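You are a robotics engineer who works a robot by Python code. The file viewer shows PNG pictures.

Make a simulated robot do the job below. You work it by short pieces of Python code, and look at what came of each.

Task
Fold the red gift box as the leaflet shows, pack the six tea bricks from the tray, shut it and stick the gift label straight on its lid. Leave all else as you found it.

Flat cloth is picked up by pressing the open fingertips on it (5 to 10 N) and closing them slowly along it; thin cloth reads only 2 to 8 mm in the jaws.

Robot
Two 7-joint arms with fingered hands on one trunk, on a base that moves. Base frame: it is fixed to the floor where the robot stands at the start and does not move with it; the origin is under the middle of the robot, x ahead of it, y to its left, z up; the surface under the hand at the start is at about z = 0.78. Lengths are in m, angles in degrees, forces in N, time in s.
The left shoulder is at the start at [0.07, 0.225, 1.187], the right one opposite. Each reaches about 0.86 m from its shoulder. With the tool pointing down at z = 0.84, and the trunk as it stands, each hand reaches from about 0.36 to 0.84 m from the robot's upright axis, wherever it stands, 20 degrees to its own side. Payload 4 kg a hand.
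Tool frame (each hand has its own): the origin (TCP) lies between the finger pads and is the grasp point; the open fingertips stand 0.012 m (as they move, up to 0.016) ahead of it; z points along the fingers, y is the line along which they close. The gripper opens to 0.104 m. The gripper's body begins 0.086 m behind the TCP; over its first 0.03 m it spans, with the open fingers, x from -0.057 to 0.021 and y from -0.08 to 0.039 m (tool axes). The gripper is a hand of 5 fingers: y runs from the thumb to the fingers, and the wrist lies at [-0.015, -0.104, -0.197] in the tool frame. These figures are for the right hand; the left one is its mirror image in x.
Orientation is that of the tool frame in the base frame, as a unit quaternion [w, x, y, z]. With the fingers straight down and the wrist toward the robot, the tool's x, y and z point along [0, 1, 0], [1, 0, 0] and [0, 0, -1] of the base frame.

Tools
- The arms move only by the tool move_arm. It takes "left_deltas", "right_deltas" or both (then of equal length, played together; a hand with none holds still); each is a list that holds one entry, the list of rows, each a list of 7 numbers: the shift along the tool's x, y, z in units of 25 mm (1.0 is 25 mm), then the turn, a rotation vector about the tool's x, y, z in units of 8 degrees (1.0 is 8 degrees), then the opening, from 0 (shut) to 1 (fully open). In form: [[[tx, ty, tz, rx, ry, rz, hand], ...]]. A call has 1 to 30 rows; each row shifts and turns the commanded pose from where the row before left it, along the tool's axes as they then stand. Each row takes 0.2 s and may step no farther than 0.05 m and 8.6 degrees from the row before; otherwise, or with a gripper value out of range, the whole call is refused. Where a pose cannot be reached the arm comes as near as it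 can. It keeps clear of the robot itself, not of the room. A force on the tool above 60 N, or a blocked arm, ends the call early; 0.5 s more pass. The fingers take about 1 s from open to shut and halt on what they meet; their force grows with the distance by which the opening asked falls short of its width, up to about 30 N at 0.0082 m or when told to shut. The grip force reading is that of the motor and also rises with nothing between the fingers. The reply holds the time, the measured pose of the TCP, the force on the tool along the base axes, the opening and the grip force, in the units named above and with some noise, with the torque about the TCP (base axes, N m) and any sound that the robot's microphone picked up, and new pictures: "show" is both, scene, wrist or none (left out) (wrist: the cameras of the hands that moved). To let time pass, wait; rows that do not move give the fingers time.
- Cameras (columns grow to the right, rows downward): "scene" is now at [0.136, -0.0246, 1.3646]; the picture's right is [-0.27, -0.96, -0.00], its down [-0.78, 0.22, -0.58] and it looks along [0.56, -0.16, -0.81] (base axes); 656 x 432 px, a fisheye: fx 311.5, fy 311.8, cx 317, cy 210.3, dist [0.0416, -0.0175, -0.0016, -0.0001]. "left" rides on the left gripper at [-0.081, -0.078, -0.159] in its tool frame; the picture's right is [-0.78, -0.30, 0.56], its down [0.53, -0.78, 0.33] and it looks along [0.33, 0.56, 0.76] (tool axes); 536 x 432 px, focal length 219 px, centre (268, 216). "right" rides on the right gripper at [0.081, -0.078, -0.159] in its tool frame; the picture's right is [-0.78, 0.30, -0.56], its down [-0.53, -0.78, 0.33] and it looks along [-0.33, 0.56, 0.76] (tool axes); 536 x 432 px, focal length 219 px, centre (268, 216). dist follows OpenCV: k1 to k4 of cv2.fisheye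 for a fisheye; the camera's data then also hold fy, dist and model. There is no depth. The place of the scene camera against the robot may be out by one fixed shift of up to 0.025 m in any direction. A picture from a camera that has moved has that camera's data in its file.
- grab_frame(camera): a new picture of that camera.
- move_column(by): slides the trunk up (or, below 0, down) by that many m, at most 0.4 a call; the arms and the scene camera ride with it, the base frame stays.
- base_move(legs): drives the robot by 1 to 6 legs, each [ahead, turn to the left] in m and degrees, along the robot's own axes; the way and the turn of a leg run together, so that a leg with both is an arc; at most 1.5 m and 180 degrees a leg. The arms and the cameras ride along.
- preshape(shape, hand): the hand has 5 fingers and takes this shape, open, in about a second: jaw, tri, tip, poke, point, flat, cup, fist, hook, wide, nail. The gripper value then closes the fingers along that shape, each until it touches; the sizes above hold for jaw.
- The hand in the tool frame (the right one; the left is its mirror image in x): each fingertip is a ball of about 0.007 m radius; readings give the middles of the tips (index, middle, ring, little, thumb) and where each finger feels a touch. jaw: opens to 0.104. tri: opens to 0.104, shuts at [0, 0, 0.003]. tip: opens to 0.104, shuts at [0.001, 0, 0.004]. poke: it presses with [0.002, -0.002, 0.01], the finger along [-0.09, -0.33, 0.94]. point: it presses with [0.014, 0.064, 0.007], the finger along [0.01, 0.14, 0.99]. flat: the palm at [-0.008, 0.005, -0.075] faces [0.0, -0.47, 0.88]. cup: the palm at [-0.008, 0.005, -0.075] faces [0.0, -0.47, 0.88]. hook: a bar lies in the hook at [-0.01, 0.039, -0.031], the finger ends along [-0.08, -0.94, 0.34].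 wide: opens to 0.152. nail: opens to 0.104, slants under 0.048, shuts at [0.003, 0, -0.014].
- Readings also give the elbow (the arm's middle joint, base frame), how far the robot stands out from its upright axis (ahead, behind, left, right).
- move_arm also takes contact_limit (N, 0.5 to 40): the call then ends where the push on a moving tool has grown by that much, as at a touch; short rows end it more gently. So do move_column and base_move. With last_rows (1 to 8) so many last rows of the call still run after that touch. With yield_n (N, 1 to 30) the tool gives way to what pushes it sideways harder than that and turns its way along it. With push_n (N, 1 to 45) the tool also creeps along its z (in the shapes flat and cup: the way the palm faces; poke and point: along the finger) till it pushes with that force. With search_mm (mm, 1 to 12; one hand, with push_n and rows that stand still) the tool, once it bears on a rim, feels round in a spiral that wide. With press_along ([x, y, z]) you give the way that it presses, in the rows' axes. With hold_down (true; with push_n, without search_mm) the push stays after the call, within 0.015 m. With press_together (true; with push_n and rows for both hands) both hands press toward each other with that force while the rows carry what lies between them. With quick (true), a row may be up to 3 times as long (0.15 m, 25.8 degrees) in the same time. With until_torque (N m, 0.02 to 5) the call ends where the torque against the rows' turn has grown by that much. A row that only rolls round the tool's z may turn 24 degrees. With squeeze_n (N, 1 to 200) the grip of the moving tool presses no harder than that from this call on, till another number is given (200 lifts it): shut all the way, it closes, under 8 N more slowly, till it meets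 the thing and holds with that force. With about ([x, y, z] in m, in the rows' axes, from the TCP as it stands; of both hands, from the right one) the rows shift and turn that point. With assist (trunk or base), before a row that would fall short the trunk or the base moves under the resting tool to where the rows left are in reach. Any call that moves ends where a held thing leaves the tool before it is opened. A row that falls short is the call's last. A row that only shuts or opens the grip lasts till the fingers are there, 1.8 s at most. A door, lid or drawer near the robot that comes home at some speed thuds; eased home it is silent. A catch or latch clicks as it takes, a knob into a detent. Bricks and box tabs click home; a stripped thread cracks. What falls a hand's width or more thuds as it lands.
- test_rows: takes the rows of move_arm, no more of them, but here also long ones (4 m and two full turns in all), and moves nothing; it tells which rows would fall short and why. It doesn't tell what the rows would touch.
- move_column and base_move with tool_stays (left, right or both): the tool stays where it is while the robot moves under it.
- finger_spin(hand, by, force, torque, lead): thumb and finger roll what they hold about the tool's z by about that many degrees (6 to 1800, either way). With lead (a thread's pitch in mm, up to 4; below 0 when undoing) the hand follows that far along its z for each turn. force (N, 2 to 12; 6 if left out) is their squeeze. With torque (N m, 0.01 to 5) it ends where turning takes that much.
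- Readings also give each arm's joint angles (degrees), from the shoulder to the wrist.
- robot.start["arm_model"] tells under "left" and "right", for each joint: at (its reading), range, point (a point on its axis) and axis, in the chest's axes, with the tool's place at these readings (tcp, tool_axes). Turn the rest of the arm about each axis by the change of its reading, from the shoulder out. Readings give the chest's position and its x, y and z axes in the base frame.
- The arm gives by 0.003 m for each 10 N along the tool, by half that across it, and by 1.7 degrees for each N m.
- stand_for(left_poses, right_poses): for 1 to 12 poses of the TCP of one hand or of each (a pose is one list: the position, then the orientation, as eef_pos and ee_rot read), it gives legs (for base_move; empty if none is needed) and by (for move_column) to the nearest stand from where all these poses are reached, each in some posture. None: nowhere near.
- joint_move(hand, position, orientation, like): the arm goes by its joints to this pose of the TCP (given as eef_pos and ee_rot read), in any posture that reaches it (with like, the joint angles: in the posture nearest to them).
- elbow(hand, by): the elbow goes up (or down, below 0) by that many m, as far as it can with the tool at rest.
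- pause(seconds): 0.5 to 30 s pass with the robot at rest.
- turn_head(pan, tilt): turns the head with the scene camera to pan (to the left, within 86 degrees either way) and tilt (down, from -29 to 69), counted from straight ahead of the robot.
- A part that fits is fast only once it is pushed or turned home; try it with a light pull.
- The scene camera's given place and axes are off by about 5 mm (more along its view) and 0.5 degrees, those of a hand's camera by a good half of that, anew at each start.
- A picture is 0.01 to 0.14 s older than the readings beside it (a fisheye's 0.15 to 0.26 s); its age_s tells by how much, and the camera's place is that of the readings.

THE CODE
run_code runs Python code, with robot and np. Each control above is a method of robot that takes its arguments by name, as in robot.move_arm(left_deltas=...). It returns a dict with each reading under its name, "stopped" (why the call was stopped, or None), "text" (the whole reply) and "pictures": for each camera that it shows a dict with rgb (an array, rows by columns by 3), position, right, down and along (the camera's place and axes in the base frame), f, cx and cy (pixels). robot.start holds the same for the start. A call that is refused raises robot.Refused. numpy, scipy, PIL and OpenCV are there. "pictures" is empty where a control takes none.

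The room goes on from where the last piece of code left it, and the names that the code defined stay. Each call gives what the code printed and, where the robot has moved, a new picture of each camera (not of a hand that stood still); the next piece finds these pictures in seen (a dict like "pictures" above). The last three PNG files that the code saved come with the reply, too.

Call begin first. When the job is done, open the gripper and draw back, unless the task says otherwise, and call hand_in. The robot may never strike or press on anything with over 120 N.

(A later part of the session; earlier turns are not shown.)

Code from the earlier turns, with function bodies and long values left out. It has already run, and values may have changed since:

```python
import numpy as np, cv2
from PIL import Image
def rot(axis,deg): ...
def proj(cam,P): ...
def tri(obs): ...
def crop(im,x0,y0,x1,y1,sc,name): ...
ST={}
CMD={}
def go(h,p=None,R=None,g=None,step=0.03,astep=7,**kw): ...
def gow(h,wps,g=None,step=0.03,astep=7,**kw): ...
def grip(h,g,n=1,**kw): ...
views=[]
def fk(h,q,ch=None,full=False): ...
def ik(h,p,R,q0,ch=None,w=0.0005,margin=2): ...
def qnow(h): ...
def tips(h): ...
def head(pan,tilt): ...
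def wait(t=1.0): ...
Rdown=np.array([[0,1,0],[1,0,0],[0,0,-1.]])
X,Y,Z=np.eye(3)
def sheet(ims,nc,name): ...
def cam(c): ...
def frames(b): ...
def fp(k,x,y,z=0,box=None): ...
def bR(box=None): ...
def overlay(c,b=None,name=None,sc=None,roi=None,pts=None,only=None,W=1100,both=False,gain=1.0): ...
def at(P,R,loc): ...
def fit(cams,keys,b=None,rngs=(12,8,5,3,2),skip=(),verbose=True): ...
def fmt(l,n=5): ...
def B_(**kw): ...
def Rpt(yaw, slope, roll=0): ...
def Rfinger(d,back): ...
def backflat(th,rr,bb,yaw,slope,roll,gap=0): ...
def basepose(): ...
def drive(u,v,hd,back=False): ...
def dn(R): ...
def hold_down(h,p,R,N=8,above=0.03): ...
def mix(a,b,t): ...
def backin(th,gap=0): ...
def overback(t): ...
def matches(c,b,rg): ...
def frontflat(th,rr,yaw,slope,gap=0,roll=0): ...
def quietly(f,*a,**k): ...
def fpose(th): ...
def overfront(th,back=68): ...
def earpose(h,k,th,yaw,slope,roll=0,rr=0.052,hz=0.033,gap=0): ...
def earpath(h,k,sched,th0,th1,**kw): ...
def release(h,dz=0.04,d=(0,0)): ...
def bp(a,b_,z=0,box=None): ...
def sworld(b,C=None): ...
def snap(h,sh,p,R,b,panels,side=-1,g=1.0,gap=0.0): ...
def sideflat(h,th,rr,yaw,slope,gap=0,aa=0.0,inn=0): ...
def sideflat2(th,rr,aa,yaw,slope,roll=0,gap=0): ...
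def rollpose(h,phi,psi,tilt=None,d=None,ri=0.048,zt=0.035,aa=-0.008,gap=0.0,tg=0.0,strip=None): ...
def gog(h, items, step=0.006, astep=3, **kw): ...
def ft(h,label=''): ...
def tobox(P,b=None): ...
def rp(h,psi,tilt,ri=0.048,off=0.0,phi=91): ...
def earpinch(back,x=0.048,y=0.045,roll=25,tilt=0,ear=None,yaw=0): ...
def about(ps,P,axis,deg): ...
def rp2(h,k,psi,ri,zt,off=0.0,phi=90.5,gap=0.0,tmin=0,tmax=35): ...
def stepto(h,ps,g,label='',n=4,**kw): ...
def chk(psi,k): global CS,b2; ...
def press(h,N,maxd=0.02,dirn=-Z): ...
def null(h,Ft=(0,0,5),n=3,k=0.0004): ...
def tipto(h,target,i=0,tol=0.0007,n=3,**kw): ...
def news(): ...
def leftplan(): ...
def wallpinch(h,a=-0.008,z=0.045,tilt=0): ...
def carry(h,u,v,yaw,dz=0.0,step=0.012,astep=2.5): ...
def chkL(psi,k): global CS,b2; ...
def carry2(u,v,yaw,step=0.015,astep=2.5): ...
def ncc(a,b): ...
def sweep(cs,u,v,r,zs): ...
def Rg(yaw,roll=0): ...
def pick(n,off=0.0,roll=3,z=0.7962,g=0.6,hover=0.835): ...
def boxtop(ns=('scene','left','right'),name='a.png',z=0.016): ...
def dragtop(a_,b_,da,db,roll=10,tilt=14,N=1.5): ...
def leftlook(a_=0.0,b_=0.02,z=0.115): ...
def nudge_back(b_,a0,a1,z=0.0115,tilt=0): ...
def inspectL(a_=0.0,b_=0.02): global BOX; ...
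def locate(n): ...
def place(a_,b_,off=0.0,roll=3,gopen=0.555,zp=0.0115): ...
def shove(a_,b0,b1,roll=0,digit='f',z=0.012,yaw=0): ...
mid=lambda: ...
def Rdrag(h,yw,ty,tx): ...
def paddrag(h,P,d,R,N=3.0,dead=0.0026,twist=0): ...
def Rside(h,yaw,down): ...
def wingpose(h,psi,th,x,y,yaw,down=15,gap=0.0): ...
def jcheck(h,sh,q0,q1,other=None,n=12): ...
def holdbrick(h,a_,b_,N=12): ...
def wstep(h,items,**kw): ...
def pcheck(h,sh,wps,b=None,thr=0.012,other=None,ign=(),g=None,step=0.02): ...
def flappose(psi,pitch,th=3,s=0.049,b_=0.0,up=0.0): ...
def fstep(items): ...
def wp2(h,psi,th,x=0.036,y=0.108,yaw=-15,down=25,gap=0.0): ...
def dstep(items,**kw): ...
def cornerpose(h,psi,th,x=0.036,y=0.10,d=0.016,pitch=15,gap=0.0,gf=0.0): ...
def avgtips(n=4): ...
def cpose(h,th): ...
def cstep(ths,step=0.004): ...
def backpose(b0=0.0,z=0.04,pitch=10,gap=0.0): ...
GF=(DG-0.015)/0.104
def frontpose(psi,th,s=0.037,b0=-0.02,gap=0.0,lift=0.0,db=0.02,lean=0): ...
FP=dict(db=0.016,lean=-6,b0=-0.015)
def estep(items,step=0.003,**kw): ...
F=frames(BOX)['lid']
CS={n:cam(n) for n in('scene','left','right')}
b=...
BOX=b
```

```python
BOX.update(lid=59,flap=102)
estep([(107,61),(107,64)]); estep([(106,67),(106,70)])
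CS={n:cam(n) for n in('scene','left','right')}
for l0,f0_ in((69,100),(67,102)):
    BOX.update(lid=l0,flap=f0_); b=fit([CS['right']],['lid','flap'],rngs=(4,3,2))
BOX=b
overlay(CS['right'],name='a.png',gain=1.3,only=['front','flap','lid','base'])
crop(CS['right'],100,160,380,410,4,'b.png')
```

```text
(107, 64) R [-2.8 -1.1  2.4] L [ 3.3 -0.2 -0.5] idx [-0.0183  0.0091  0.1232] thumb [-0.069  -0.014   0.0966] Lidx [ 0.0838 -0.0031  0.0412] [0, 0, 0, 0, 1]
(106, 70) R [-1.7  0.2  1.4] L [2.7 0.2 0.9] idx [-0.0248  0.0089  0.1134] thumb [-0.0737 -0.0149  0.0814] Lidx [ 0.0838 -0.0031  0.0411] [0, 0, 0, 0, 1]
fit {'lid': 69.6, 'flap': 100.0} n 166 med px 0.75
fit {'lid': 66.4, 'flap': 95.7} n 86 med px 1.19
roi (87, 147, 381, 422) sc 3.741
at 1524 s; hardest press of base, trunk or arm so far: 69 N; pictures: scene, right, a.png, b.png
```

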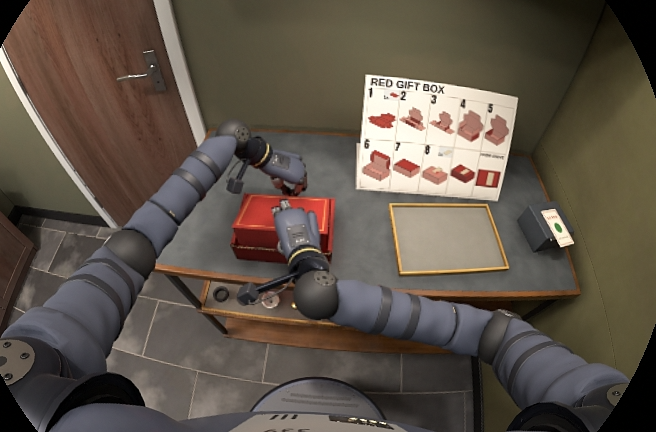

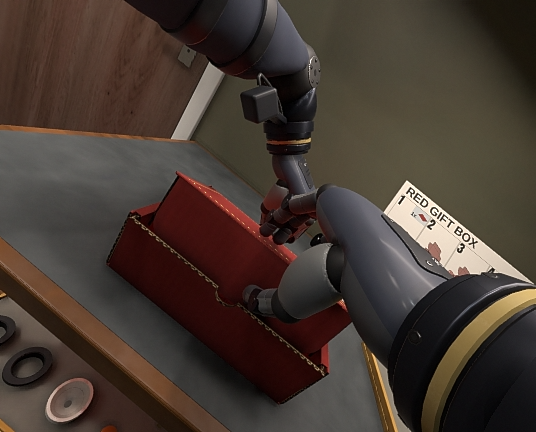

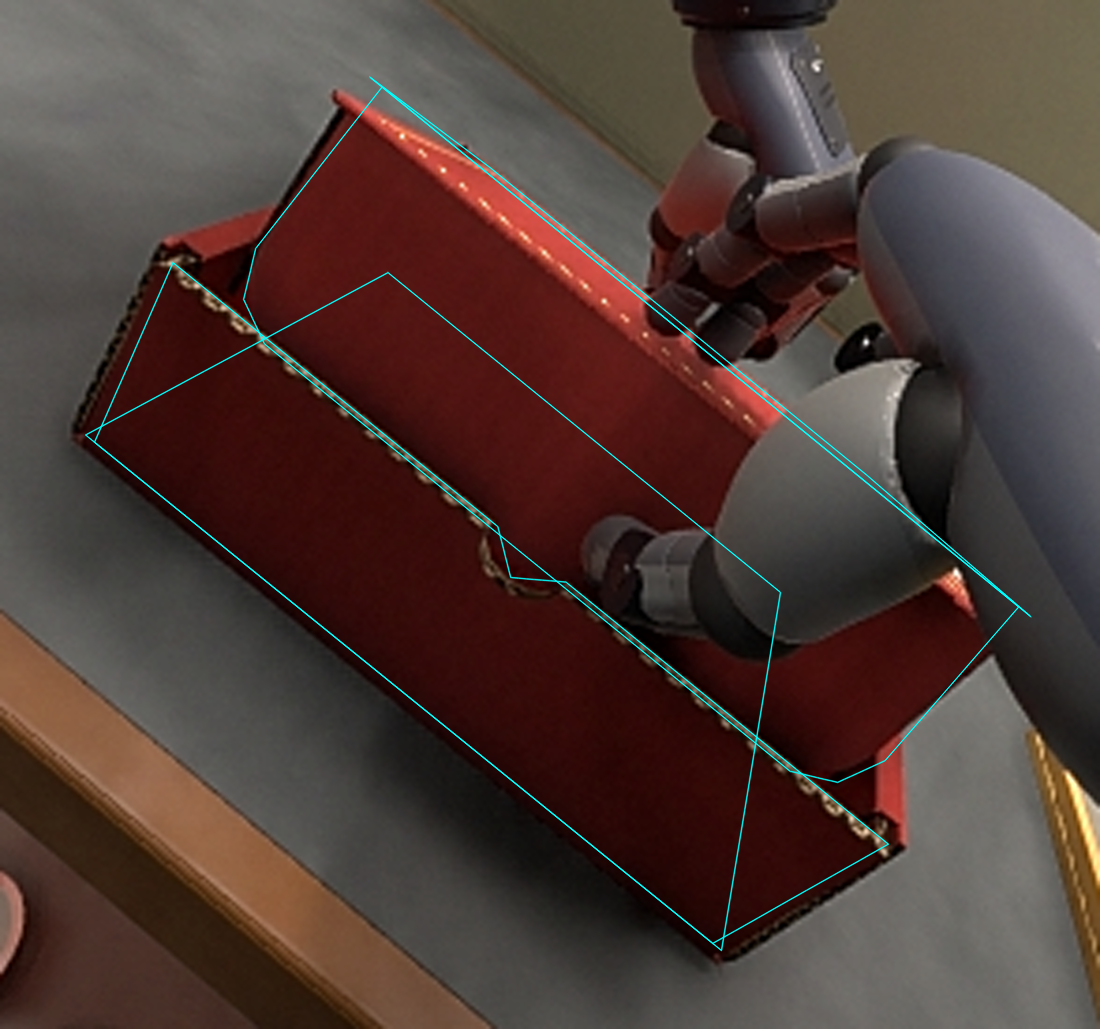

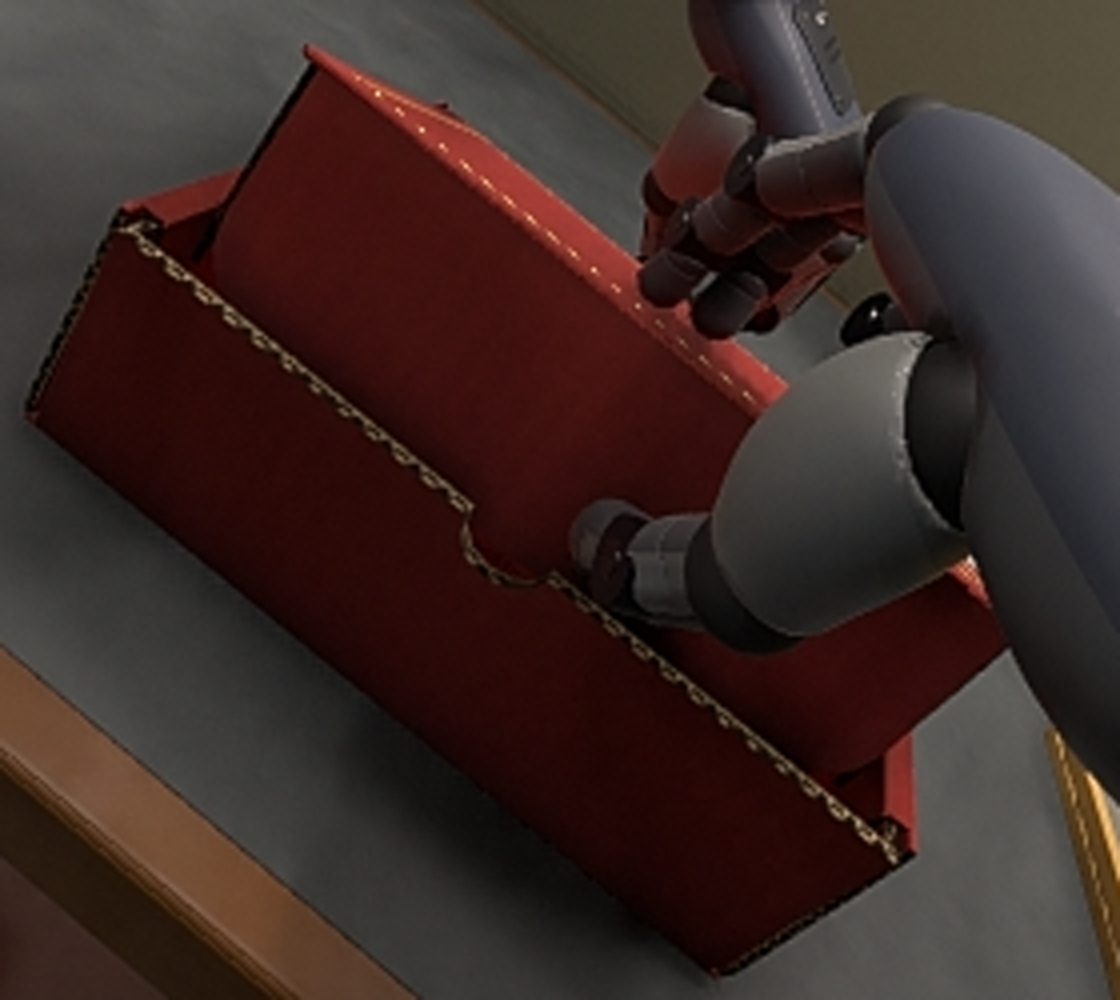

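```python
BOX.update(lid=69.6,flap=100)
locI=np.array(ST['right_fingertips'])[0]; PI=CMD['right'][0]+CMD['right'][1]@locI
axv=bR()@Y
ps1=about(CMD['right'],PI,axv,15); ps1=(ps1[0]+[0,0,-0.002],ps1[1])
ps2=about(CMD['right'],PI,axv,40); ps2=(ps2[0]+[-0.002,0,-0.005],ps2[1])
gow('right',[ps1,ps2],step=0.003,astep=2.5,quiet=True); grip('right',GF,n=2,quiet=True)
print('R',np.round(ST['right_force'],1),'L',np.round(ST['left_force'],1),tobox(tips('right'))[[0,1,4]].ravel(),ST['right_touch']); news()
RP=ps2[1]
def lidto(th,y=0.115,b_=0.008):
    go('right',*at(fp('lid',y,b_,-0.009,B_(lid=th+90-BOX['back'])),RP,locI),step=0.003,quiet=True); grip('right',GF,n=2,quiet=True)
    print(th,'R',np.round(ST['right_force'],1),'L',np.round(ST['left_force'],1),tobox(tips('right'))[[0,1,4]].ravel(),[int(t is not None) for t in ST['right_touch']]); news()
lidto(77); lidto(83)
CS={n:cam(n) for n in('scene','left','right')}; crop(CS['right'],80,130,380,410,3.5,'b.png')
```

```text
R [ 1.2 -0.3  2. ] L [ 0.3 -0.1  0. ] [-0.0267  0.0088  0.1109 -0.0237 -0.0082  0.1062 -0.0846 -0.0157  0.1155] [None, [-0.0132, 0.0276, 0.0127], None, None, None]
77 R [2.  0.5 1.9] L [0.3 0.1 0. ] [-0.0379  0.0071  0.1076 -0.0352 -0.0096  0.1028 -0.0956 -0.0176  0.112 ] [0, 1, 0, 0, 0]
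83 R [-0.1 -0.2  2.1] L [ 0.7 -0.1 -0.5] [-0.0422  0.0077  0.0954 -0.0389 -0.008   0.0905 -0.0999 -0.0169  0.0999] [0, 1, 0, 0, 0]
at 1532 s; hardest press of base, trunk or arm so far: 69 N; pictures: scene, right, b.png
```

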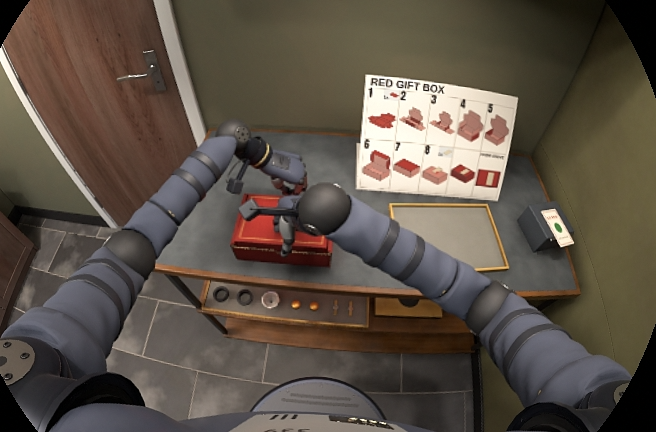

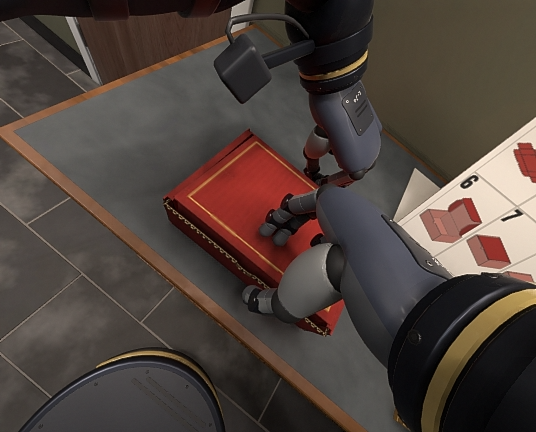

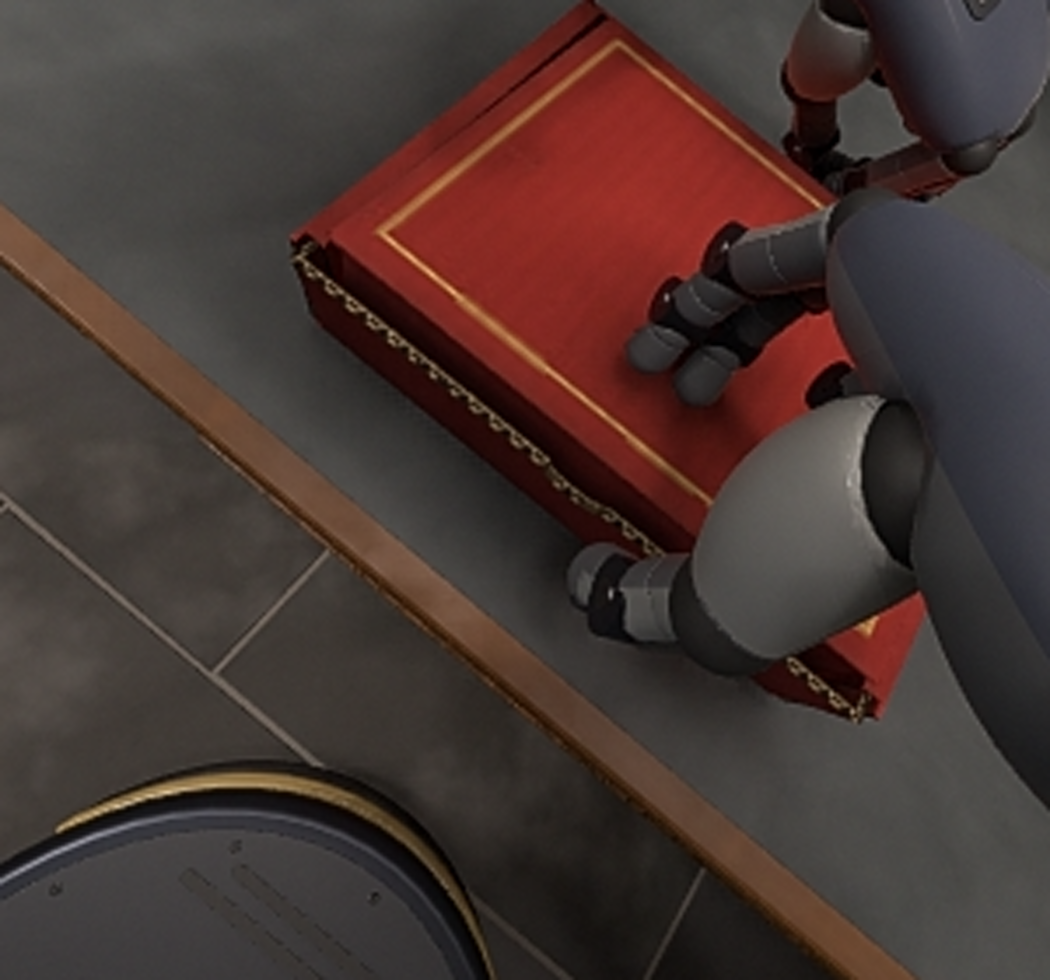

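```python
p,R=CMD['left']
gow('left',[p+[0.012,0,0],p+[0.015,0.0,0.07]],step=0.015,quiet=True)
lv=cpose('left',62); lv=(lv[0]+[-0.02,0.07,0.03],lv[1])
gow('left',[(p+[0.0,0.13,0.13],R),lv],g=0.39,quiet=True)
for i in range(8):
    go('right',CMD['right'][0]+[0,0,-0.0025],quiet=True); grip('right',GF,n=2,quiet=True)
    print(np.round(ST['right_force'],1),tobox(tips('right'))[[0,1]].ravel(),[int(t is not None) for t in ST['right_touch']]); news()
    if ST['right_force'][2]>8: break
CS={n:cam(n) for n in('scene','left','right')}; crop(CS['right'],80,130,380,410,3.5,'b.png'); crop(CS['left'],200,150,500,432,3.5,'a.png')
```

```text
[0.2 1.1 2.2] [-0.0416  0.0094  0.0914 -0.0388 -0.0076  0.0866] [0, 1, 0, 0, 0]
[ 1.  -0.5  2.2] [-0.0419  0.0094  0.0893 -0.0377 -0.0055  0.0842] [0, 1, 0, 0, 0]
[0.7 1.  1.2] [-0.0399  0.0092  0.0873 -0.0359 -0.0073  0.0815] [0, 1, 0, 0, 0]
[-1.1  0.1  2.2] [-0.0411  0.0084  0.0835 -0.0379 -0.0077  0.0783] [0, 1, 0, 0, 0]
[-0.2  0.4  2.3] [-0.0421  0.0079  0.0825 -0.0382 -0.0084  0.0774] [0, 1, 0, 0, 0]
[-0.2 -0.1  2.2] [-0.0411  0.0072  0.0802 -0.0372 -0.0091  0.0751] [0, 1, 0, 0, 0]
[-0.7 -0.6  6.2] [-0.0407  0.0081  0.0795 -0.0369 -0.0086  0.0741] [0, 1, 0, 0, 0]
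[-1.5 -1.3  9.3] [-0.0404  0.0082  0.0791 -0.0382 -0.0086  0.0737] [0, 1, 0, 0, 0]
at 1546 s; hardest press of base, trunk or arm so far: 69 N; pictures: scene, right, left, b.png, a.png
```

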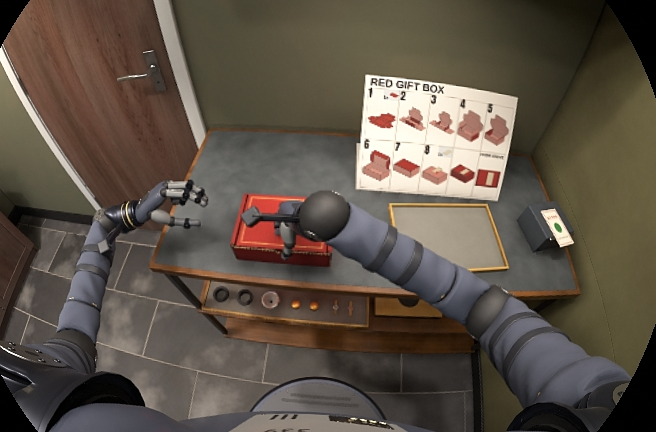

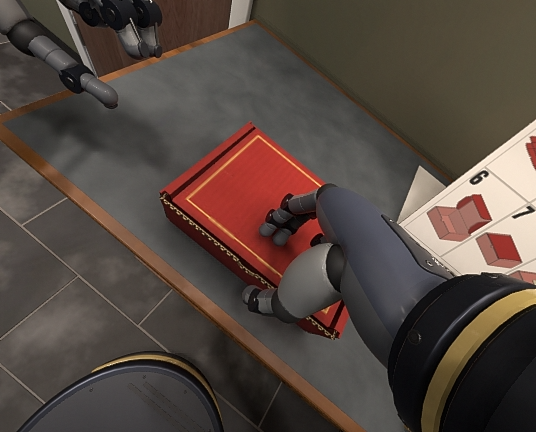

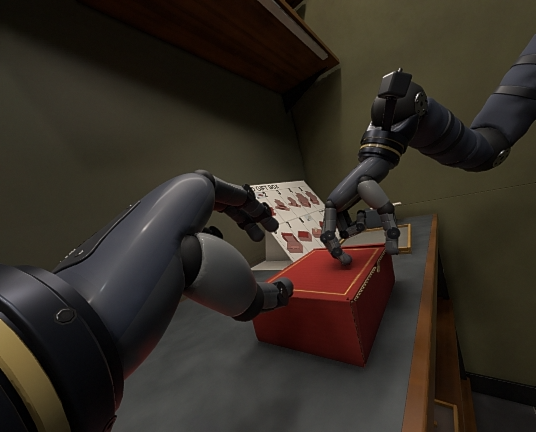

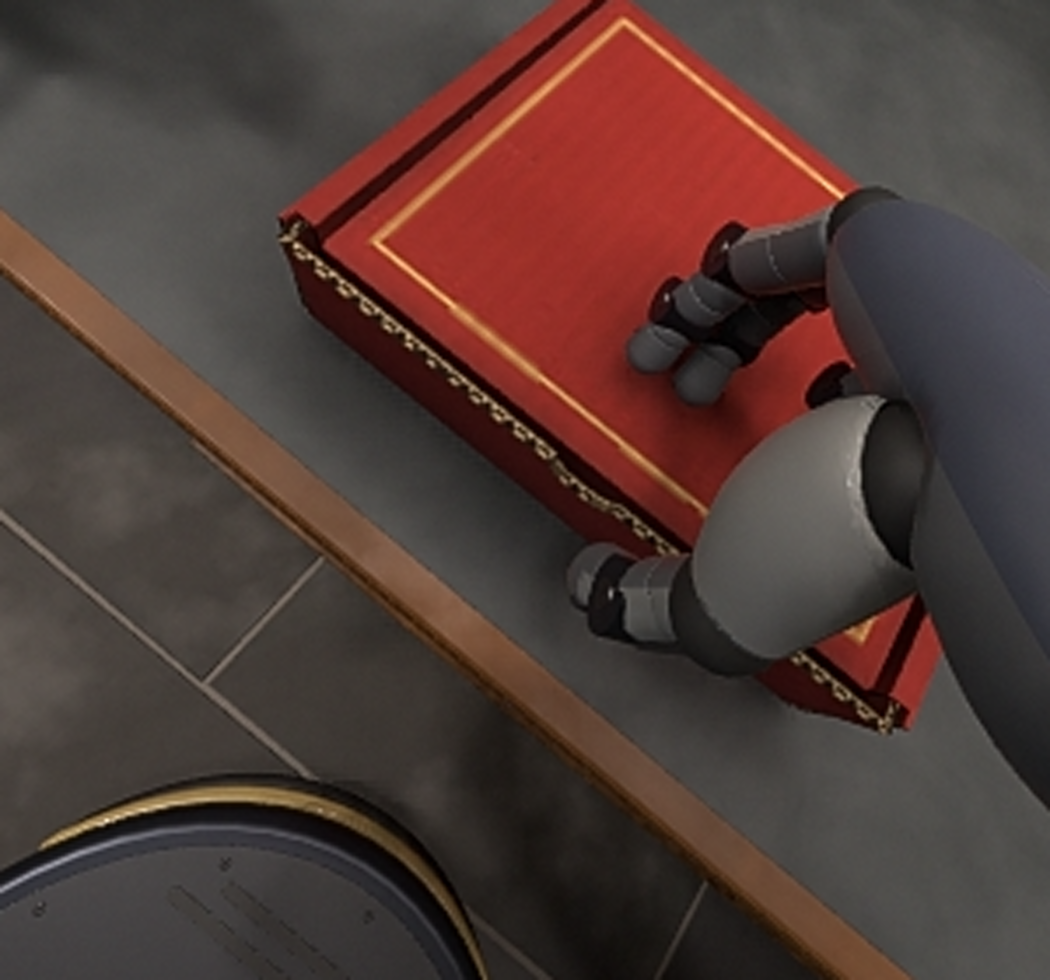

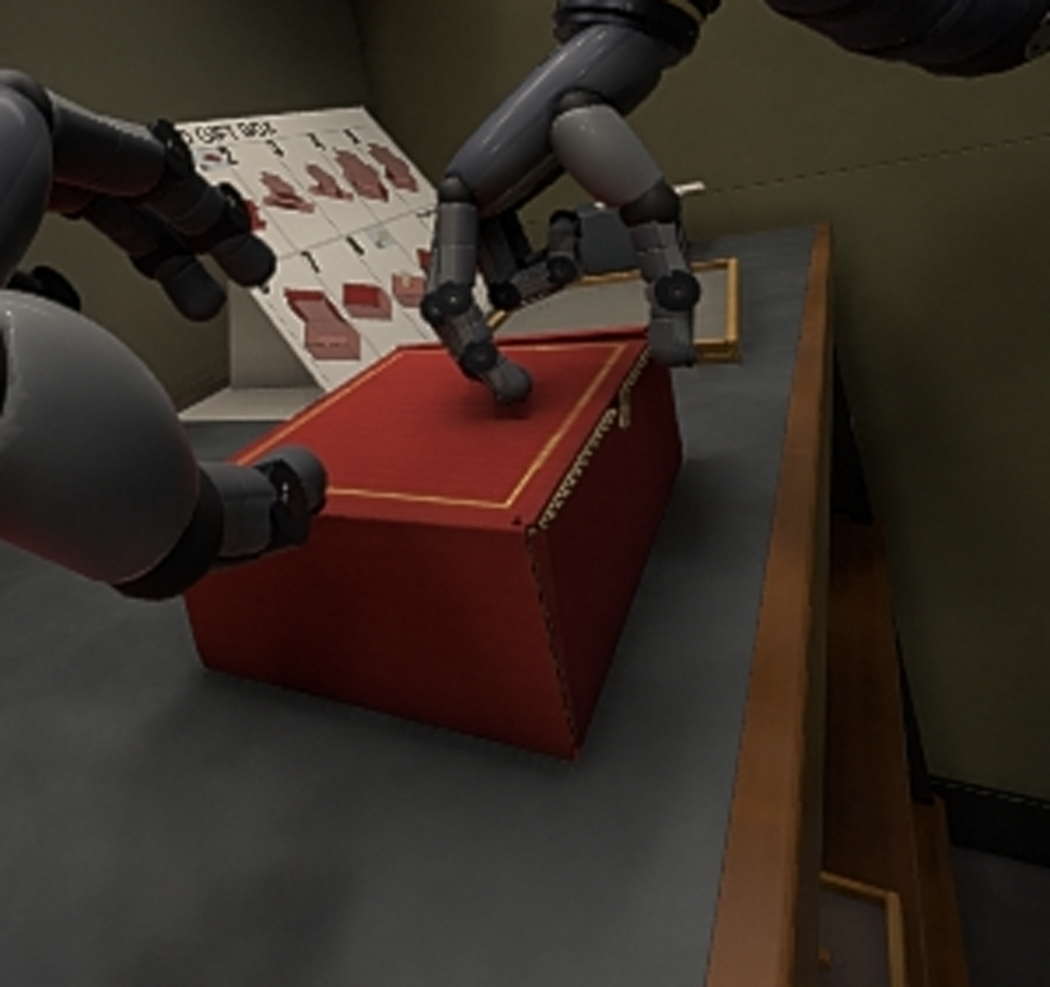

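```python
print(ST['text'][-700:])
quietly(wait,2.0)
for i in range(6):
    go('right',CMD['right'][0]+[0,0,0.003],quiet=True); grip('right',GF,n=2,quiet=True)
    print(np.round(ST['right_force'],1),tobox(tips('right'))[1],'right_touch' in ST['text']); news()
    if 'right_touch' not in ST['text']: break
go('right',CMD['right'][0]+[0,0,0.015],quiet=True)
ims=[]
for i in range(4):
    c=cam('left'); ims.append(cv2.resize(c['rgb'][220:380,240:410],None,fx=3,fy=3,interpolation=cv2.INTER_CUBIC)); quietly(wait,5.0)
sheet(ims,2,'a.png')
```

```text
.0306, 0.0032], [-0.0089, 0.0289, 0.0043], [-0.0249, -0.0067, -0.0557], [-0.0357, -0.0084, -0.0621], [-0.0002, -0.0317, 0.0031]]
right_touch: [-, [-0.0126, 0.0288, 0.0112], -, -, -]
right_joint angles: [39.1, 8.9, -63.2, 101.3, 22.1, -80.0, 59.6]
right_elbow: [0.2459, -0.1463, 0.9749]
right joints allow a turn about the tool's z of: [60.0, -170.0]
trunk travel left (down, up): [-0.718, 0.222]
robot x, y, heading: [0.0352, 0.1795, -14.7]
stands out: [0.538, 0.27, 0.555, 0.323]
chest position: [0.0363, 0.1765, 1.2241]
chest axes: [[0.9674, -0.2532, 0.0009], [0.2532, 0.9674, 0.0002], [-0.001, 0.0, 1.0]]
head pan, tilt: [5.1, 53.1]
hardest press of base, trunk or arm so far: 69 N
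stops so far: 4
[-2.6 -1.4  7.2] [-0.0355 -0.0084  0.0753] True
[ 0.2 -0.3  3. ] [-0.0341 -0.0078  0.0768] True
[ 1.   0.1 -0.2] [-0.0359 -0.007   0.0769] False
at 1572 s; hardest press of base, trunk or arm so far: 69 N; pictures: scene, right, a.png
```

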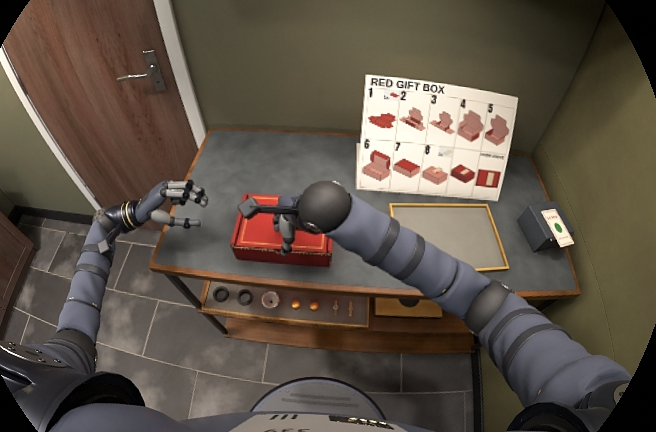

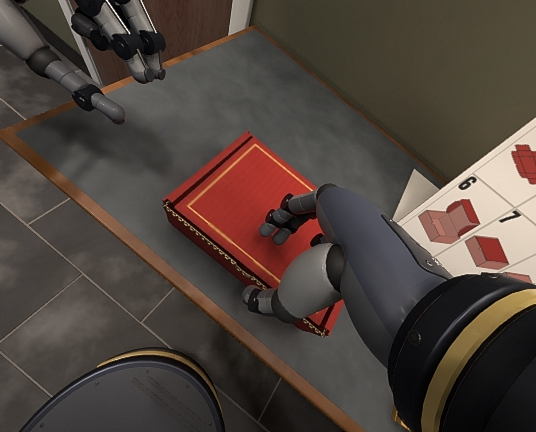

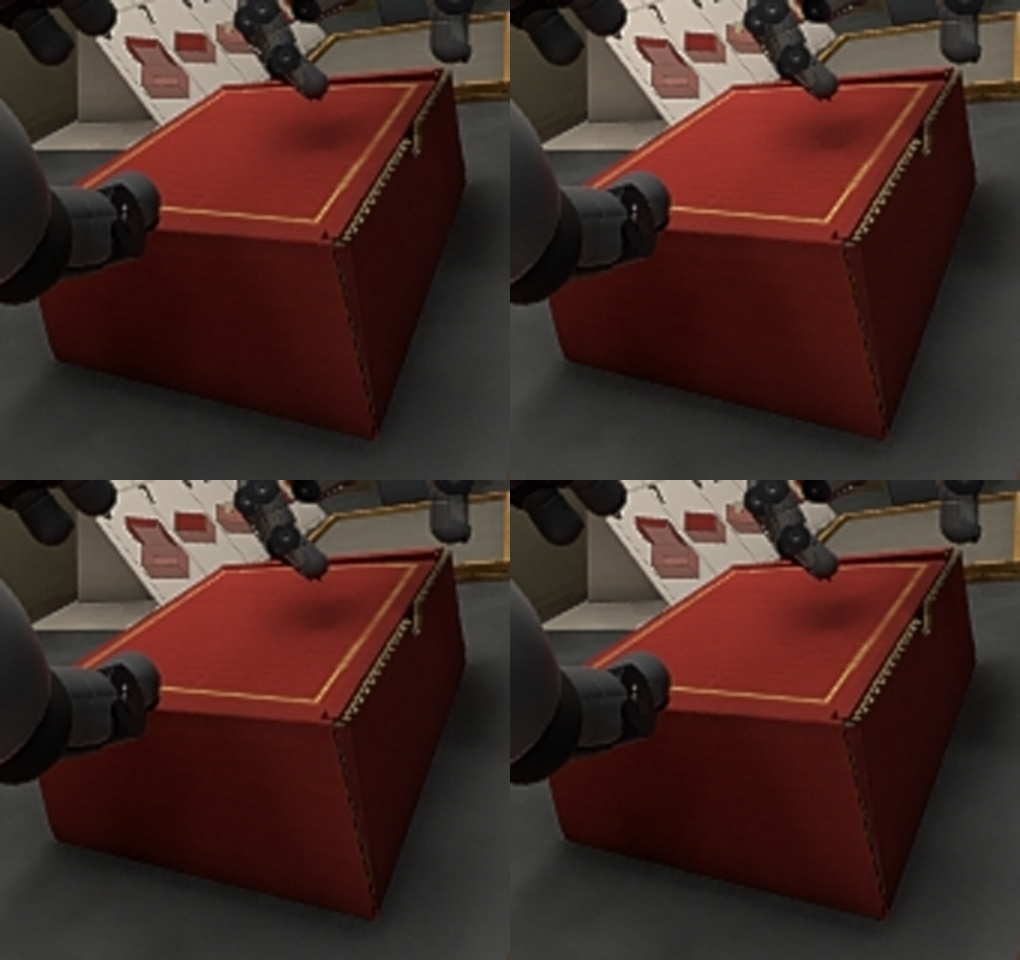

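```python
BOX.update(lid=91.5,flap=88,wingL=89,wingR=89)
go('right',CMD['right'][0]+[-0.01,0,0.06],quiet=True)
go('left',CMD['left'][0]+[-0.02,0.02,0.05],quiet=True)
R=rot(Z,-20)@Rdown
wps=[(np.array([0.50,0.05,0.97]),Rdown),(np.array([0.52,-0.24,0.95]),R)]
pcheck('right','tri',wps,thr=0.04); q,e,a=ik('right',*wps[-1],qnow('right')); print(fk('right',q,None,True)[2][[3,5]])
gow('right',wps,quiet=True); print(qnow('right'),ST['right_elbow'])
head(-35,48)
CS={n:cam(n) for n in('scene','right')}
print(type(views),len(views))
```

```text
right ik 0mm margin 16 [ 29  69 -30 110  44 -72  52] 
[[ 0.1377 -0.3203  1.0562]
 [ 0.4167 -0.2184  1.1472]]
[ 31.5  70.7 -34.2 109.1  45.7 -70.   52.8] [ 0.1378 -0.352   1.1279]
<class 'list'> 4
at 1580 s; hardest press of base, trunk or arm so far: 69 N; pictures: scene, right, left
```

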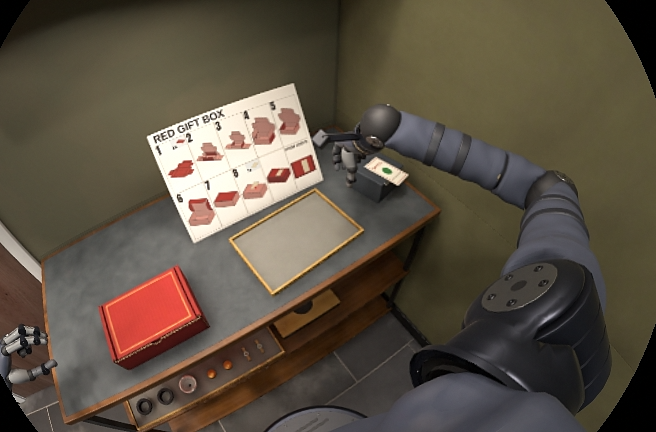

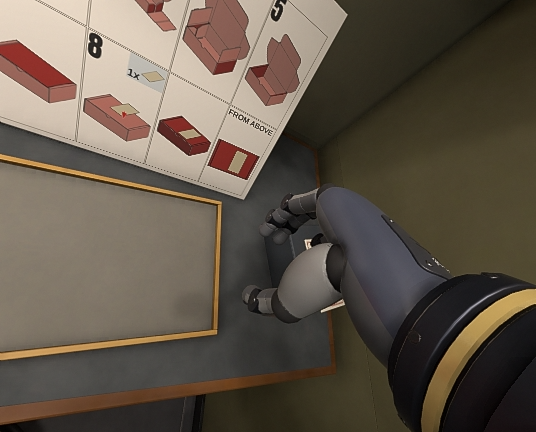

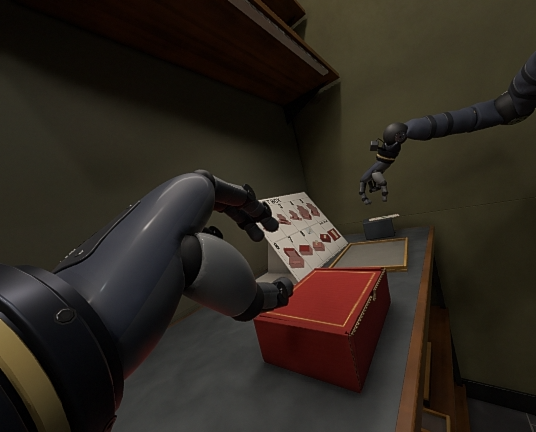

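```python
CS['left']=cam('left')
crop(CS['scene'],345,135,425,215,11,'a.png')
print(tri([(CS['scene'],386,171),(CS['left'],383,216.5)]))
LV=[CS['scene']]
R=rot(X,-28)@Rdown
wps=[(np.array([0.58,-0.39,0.97]),R)]
pcheck('right','tri',wps,thr=0.06); q,e,a=ik('right',*wps[-1],qnow('right')); print(fk('right',q,None,True)[2][[3,5]])
gow('right',wps,quiet=True); grip('right',GF,quiet=True); print(ST['right_elbow'])
LV.append(cam('right'))
```

```text
(array([ 0.5399, -0.4065,  0.8591]), [0.003017749316888683, 0.003017749316888758])
right ik 0mm margin 37 [ 44  67 -40  86  41 -62   8] 
[[ 0.1673 -0.346   1.135 ]
 [ 0.4756 -0.3107  1.1511]]
[ 0.1696 -0.344   1.1326]
at 1582 s; hardest press of base, trunk or arm so far: 69 N; pictures: scene, right, a.png
```

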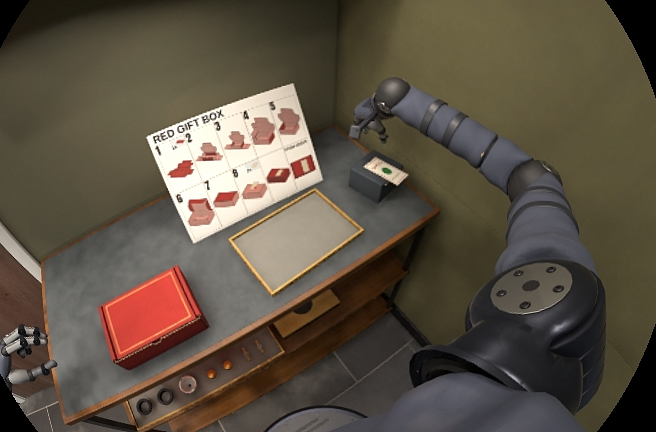

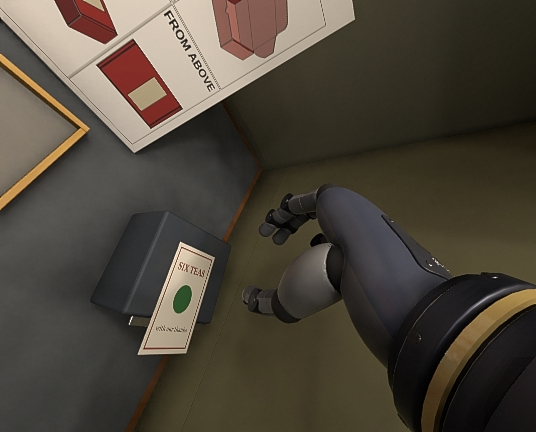

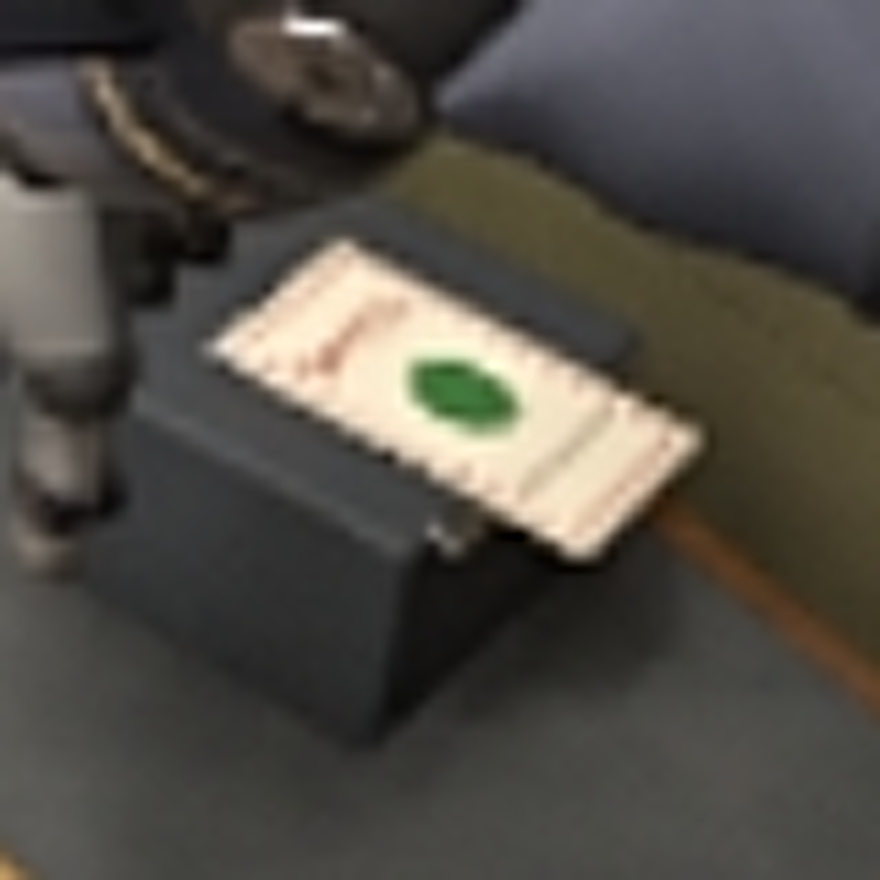

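```python
R2=rot(Y,-35)@rot(X,-20)@Rdown
R3=rot(Z,-15)@rot(Y,-62)@rot(X,-10)@Rdown
for w in [(np.array([0.52,-0.42,0.965]),R2),(np.array([0.43,-0.37,0.93]),R3)]:
    ok=pcheck('right','tri',[w],thr=0.05); q,e,a=ik('right',*w,qnow('right')); el=fk('right',q,None,True)[2][3]; print(el)
    if el[1]<-0.43: break
    gow('right',[w],quiet=True); grip('right',GF,n=2,quiet=True); print(ST['right_elbow']); LV.append(cam('right'))
ims=[]
for c in LV[1:]:
    uv=proj(c,[0.535,-0.405,0.85])[0]; x0,y0=int(np.clip(uv[0]-90,0,356)),int(np.clip(uv[1]-90,0,252)); print(x0,y0)
    ims.append(cv2.resize(np.clip(c['rgb'][y0:y0+180,x0:x0+180]*1.2,0,255).astype(np.uint8),None,fx=5,fy=5,interpolation=cv2.INTER_CUBIC))
for im,n in zip(ims,'abc'): Image.fromarray(im).save(n+'.png')
```

```text
right ik 0mm margin 45 [ 21  94 -55  99 -37 -28 119] 
[ 0.0648 -0.3761  1.2302]
[ 0.0758 -0.3713  1.2388]
right ik 0mm margin 26 [  0  87 -61 107 -63 -80 146] 
[ 0.0692 -0.3744  1.1895]
[ 0.0703 -0.3731  1.1869]
77 210
71 215
106 197
at 1586 s; hardest press of base, trunk or arm so far: 69 N; pictures: scene, right, a.png, b.png, c.png
```

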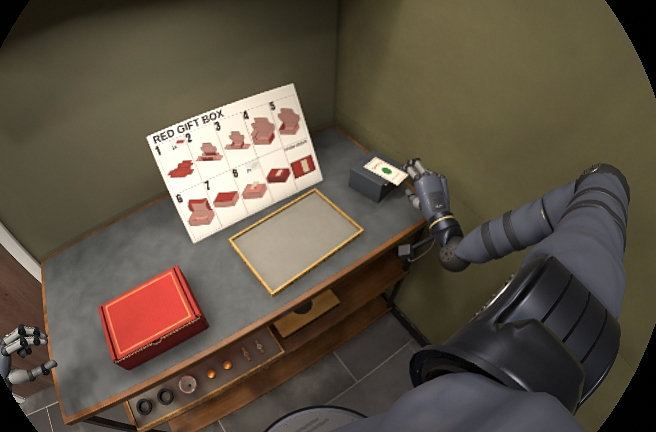

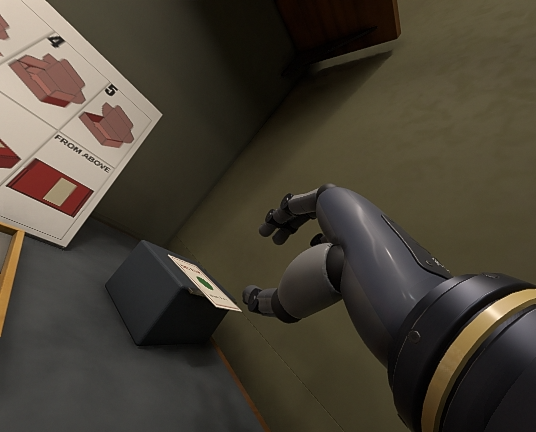

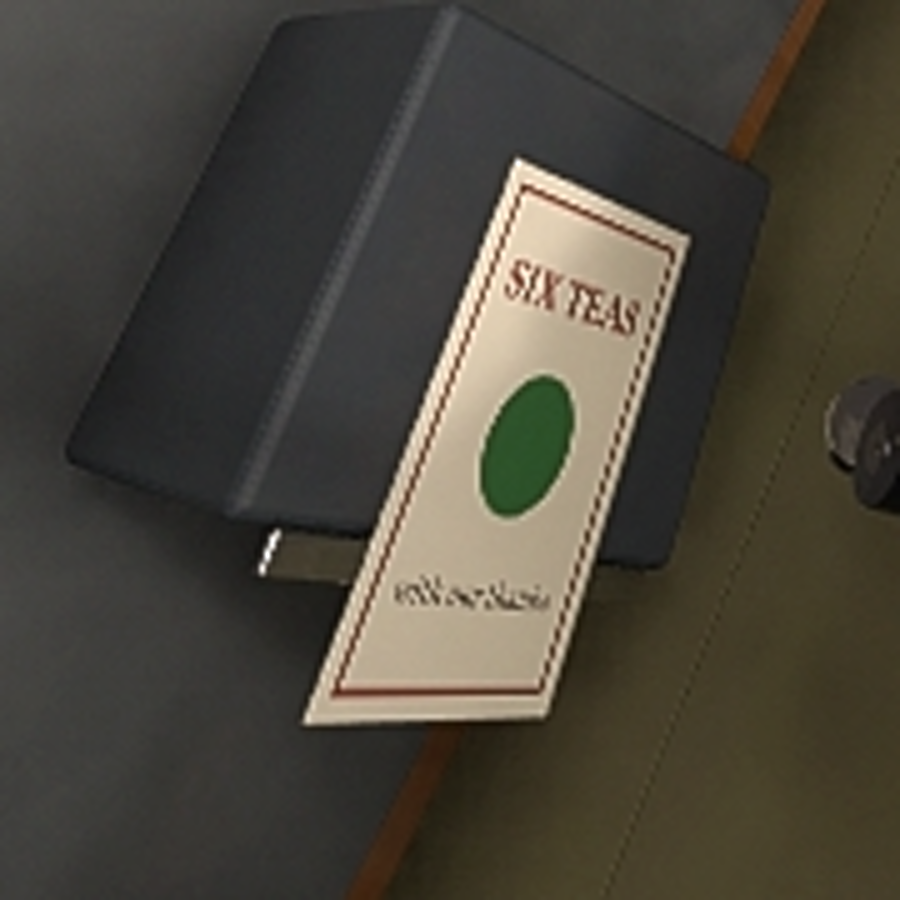

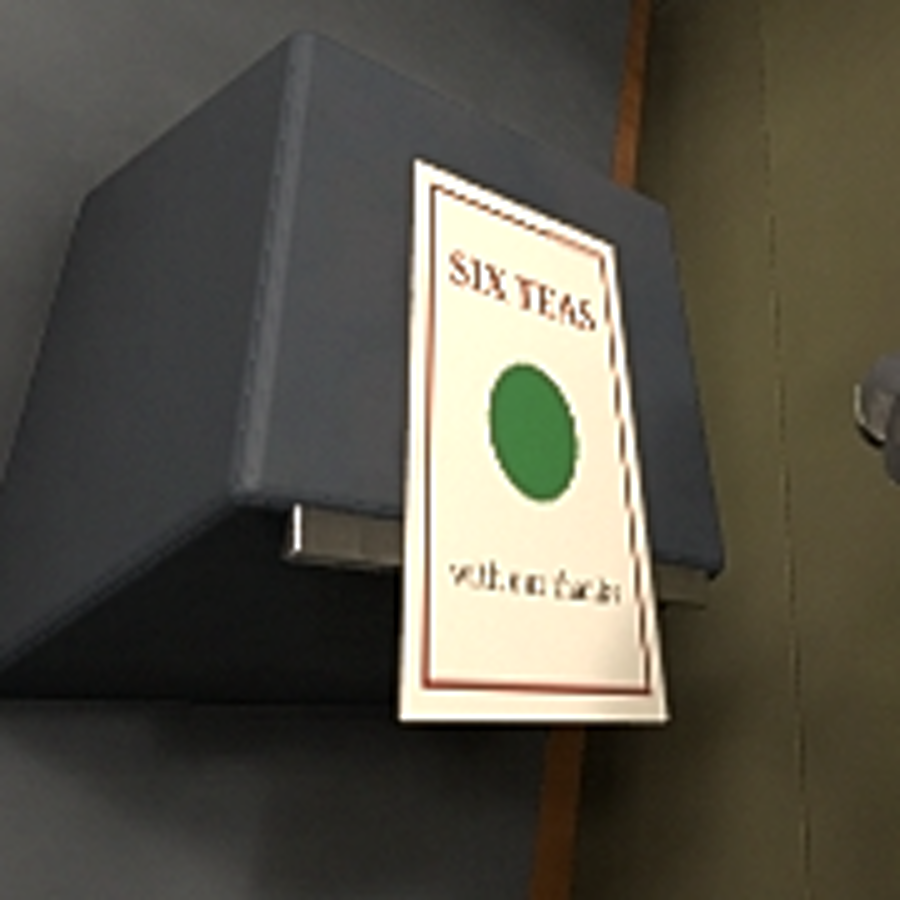

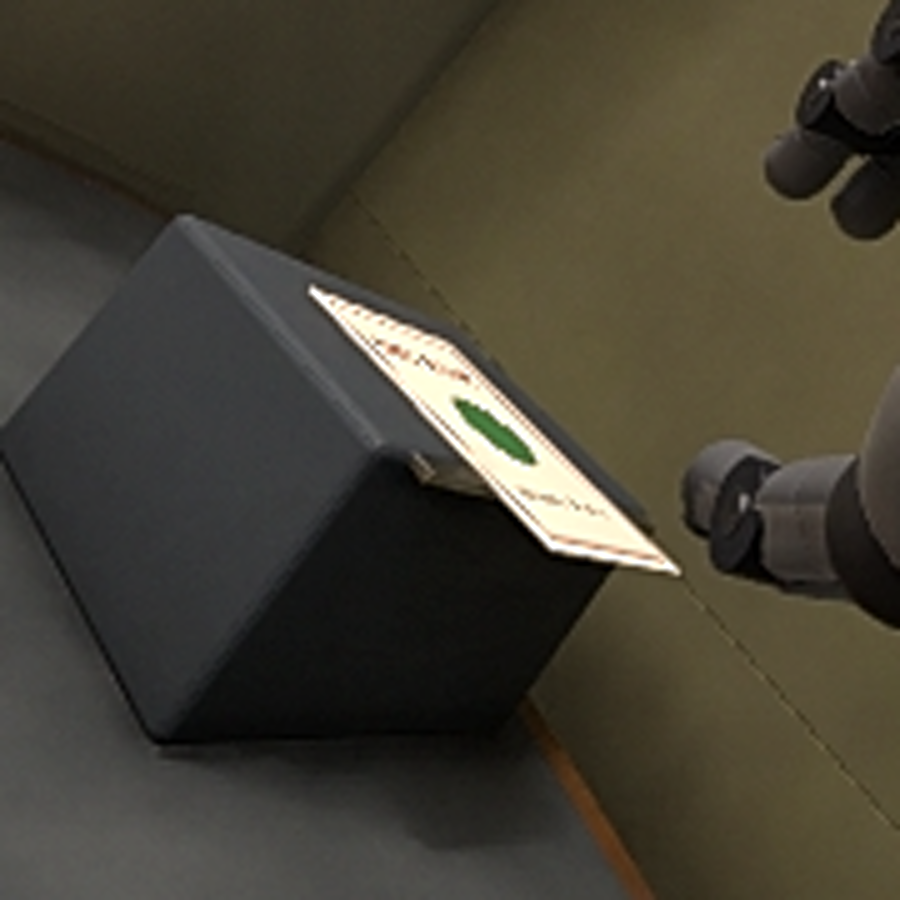

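```python
org=[(77,210),(71,215),(106,197)]
def T3(pts):
    obs=[(LV[i+1],org[i][0]+(p[0]+0.5)/5-0.5,org[i][1]+(p[1]+0.5)/5-0.5) for i,p in enumerate(pts) if p is not None]
    P,e=tri(obs); return P,np.round(np.array(e)*1000,1)
LC={}
for nm,pts in dict(FL=[(516,155),(415,158),(308,285)],FR=[(692,237),(613,245),(443,336)],NL=[(302,725),(400,721),(550,551)],NR=[(548,717),(668,721),(681,575)],
                   lipL=[(260,577),(290,557),(424,482)],blkNL=[(235,512),(243,490),(378,450)],blkFL=[(450,8),(303,35),(185,217)],blkNR=[(668,565),(722,570),None],dot=[(527,447),(534,432),(495,431)]).items():
    LC[nm],e=T3(pts); print(nm,LC[nm],e)
print('w',np.linalg.norm(LC['FL']-LC['FR']),np.linalg.norm(LC['NL']-LC['NR']),'l',np.linalg.norm(LC['FL']-LC['NL']),np.linalg.norm(LC['FR']-LC['NR']))
d=(LC['FL']+LC['FR']-LC['NL']-LC['NR'])/2; print('yaw',np.degrees(np.arctan2(d[1],d[0])),'slope',np.degrees(np.arcsin(d[2]/np.linalg.norm(d))))
c=CS['right']; crop(c,70,20,280,200,5,'a.png'); crop(LV[1],60,0,240,150,6,'b.png')
```

```text
FL [ 0.5943 -0.3747  0.8569] [0.6 0.4 0.2]
FR [ 0.6075 -0.4328  0.8579] [0.3 1.6 1.8]
NL [ 0.4824 -0.4012  0.8557] [0.3 0.3 0.1]
NR [ 0.4962 -0.4607  0.8558] [0.2 0.2 0. ]
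lipL [ 0.5022 -0.3774  0.853 ] [0.6 0.3 0.7]
blkNL [ 0.5097 -0.3667  0.8528] [0.3 0.3 0.4]
blkFL [ 0.6117 -0.3426  0.8544] [0.8 0.6 0.4]
blkNR [ 0.5358 -0.4815  0.8526] [0.1 0.1]
dot [ 0.5427 -0.418   0.8565] [0.5 0.5 0.2]
w 0.059527115381124374 0.061092950433219245 l 0.11501492319058898 0.11480471682166747
yaw 13.710141196476377 slope 0.8075202096025454
at 1586 s; hardest press of base, trunk or arm so far: 69 N; pictures: a.png, b.png
```

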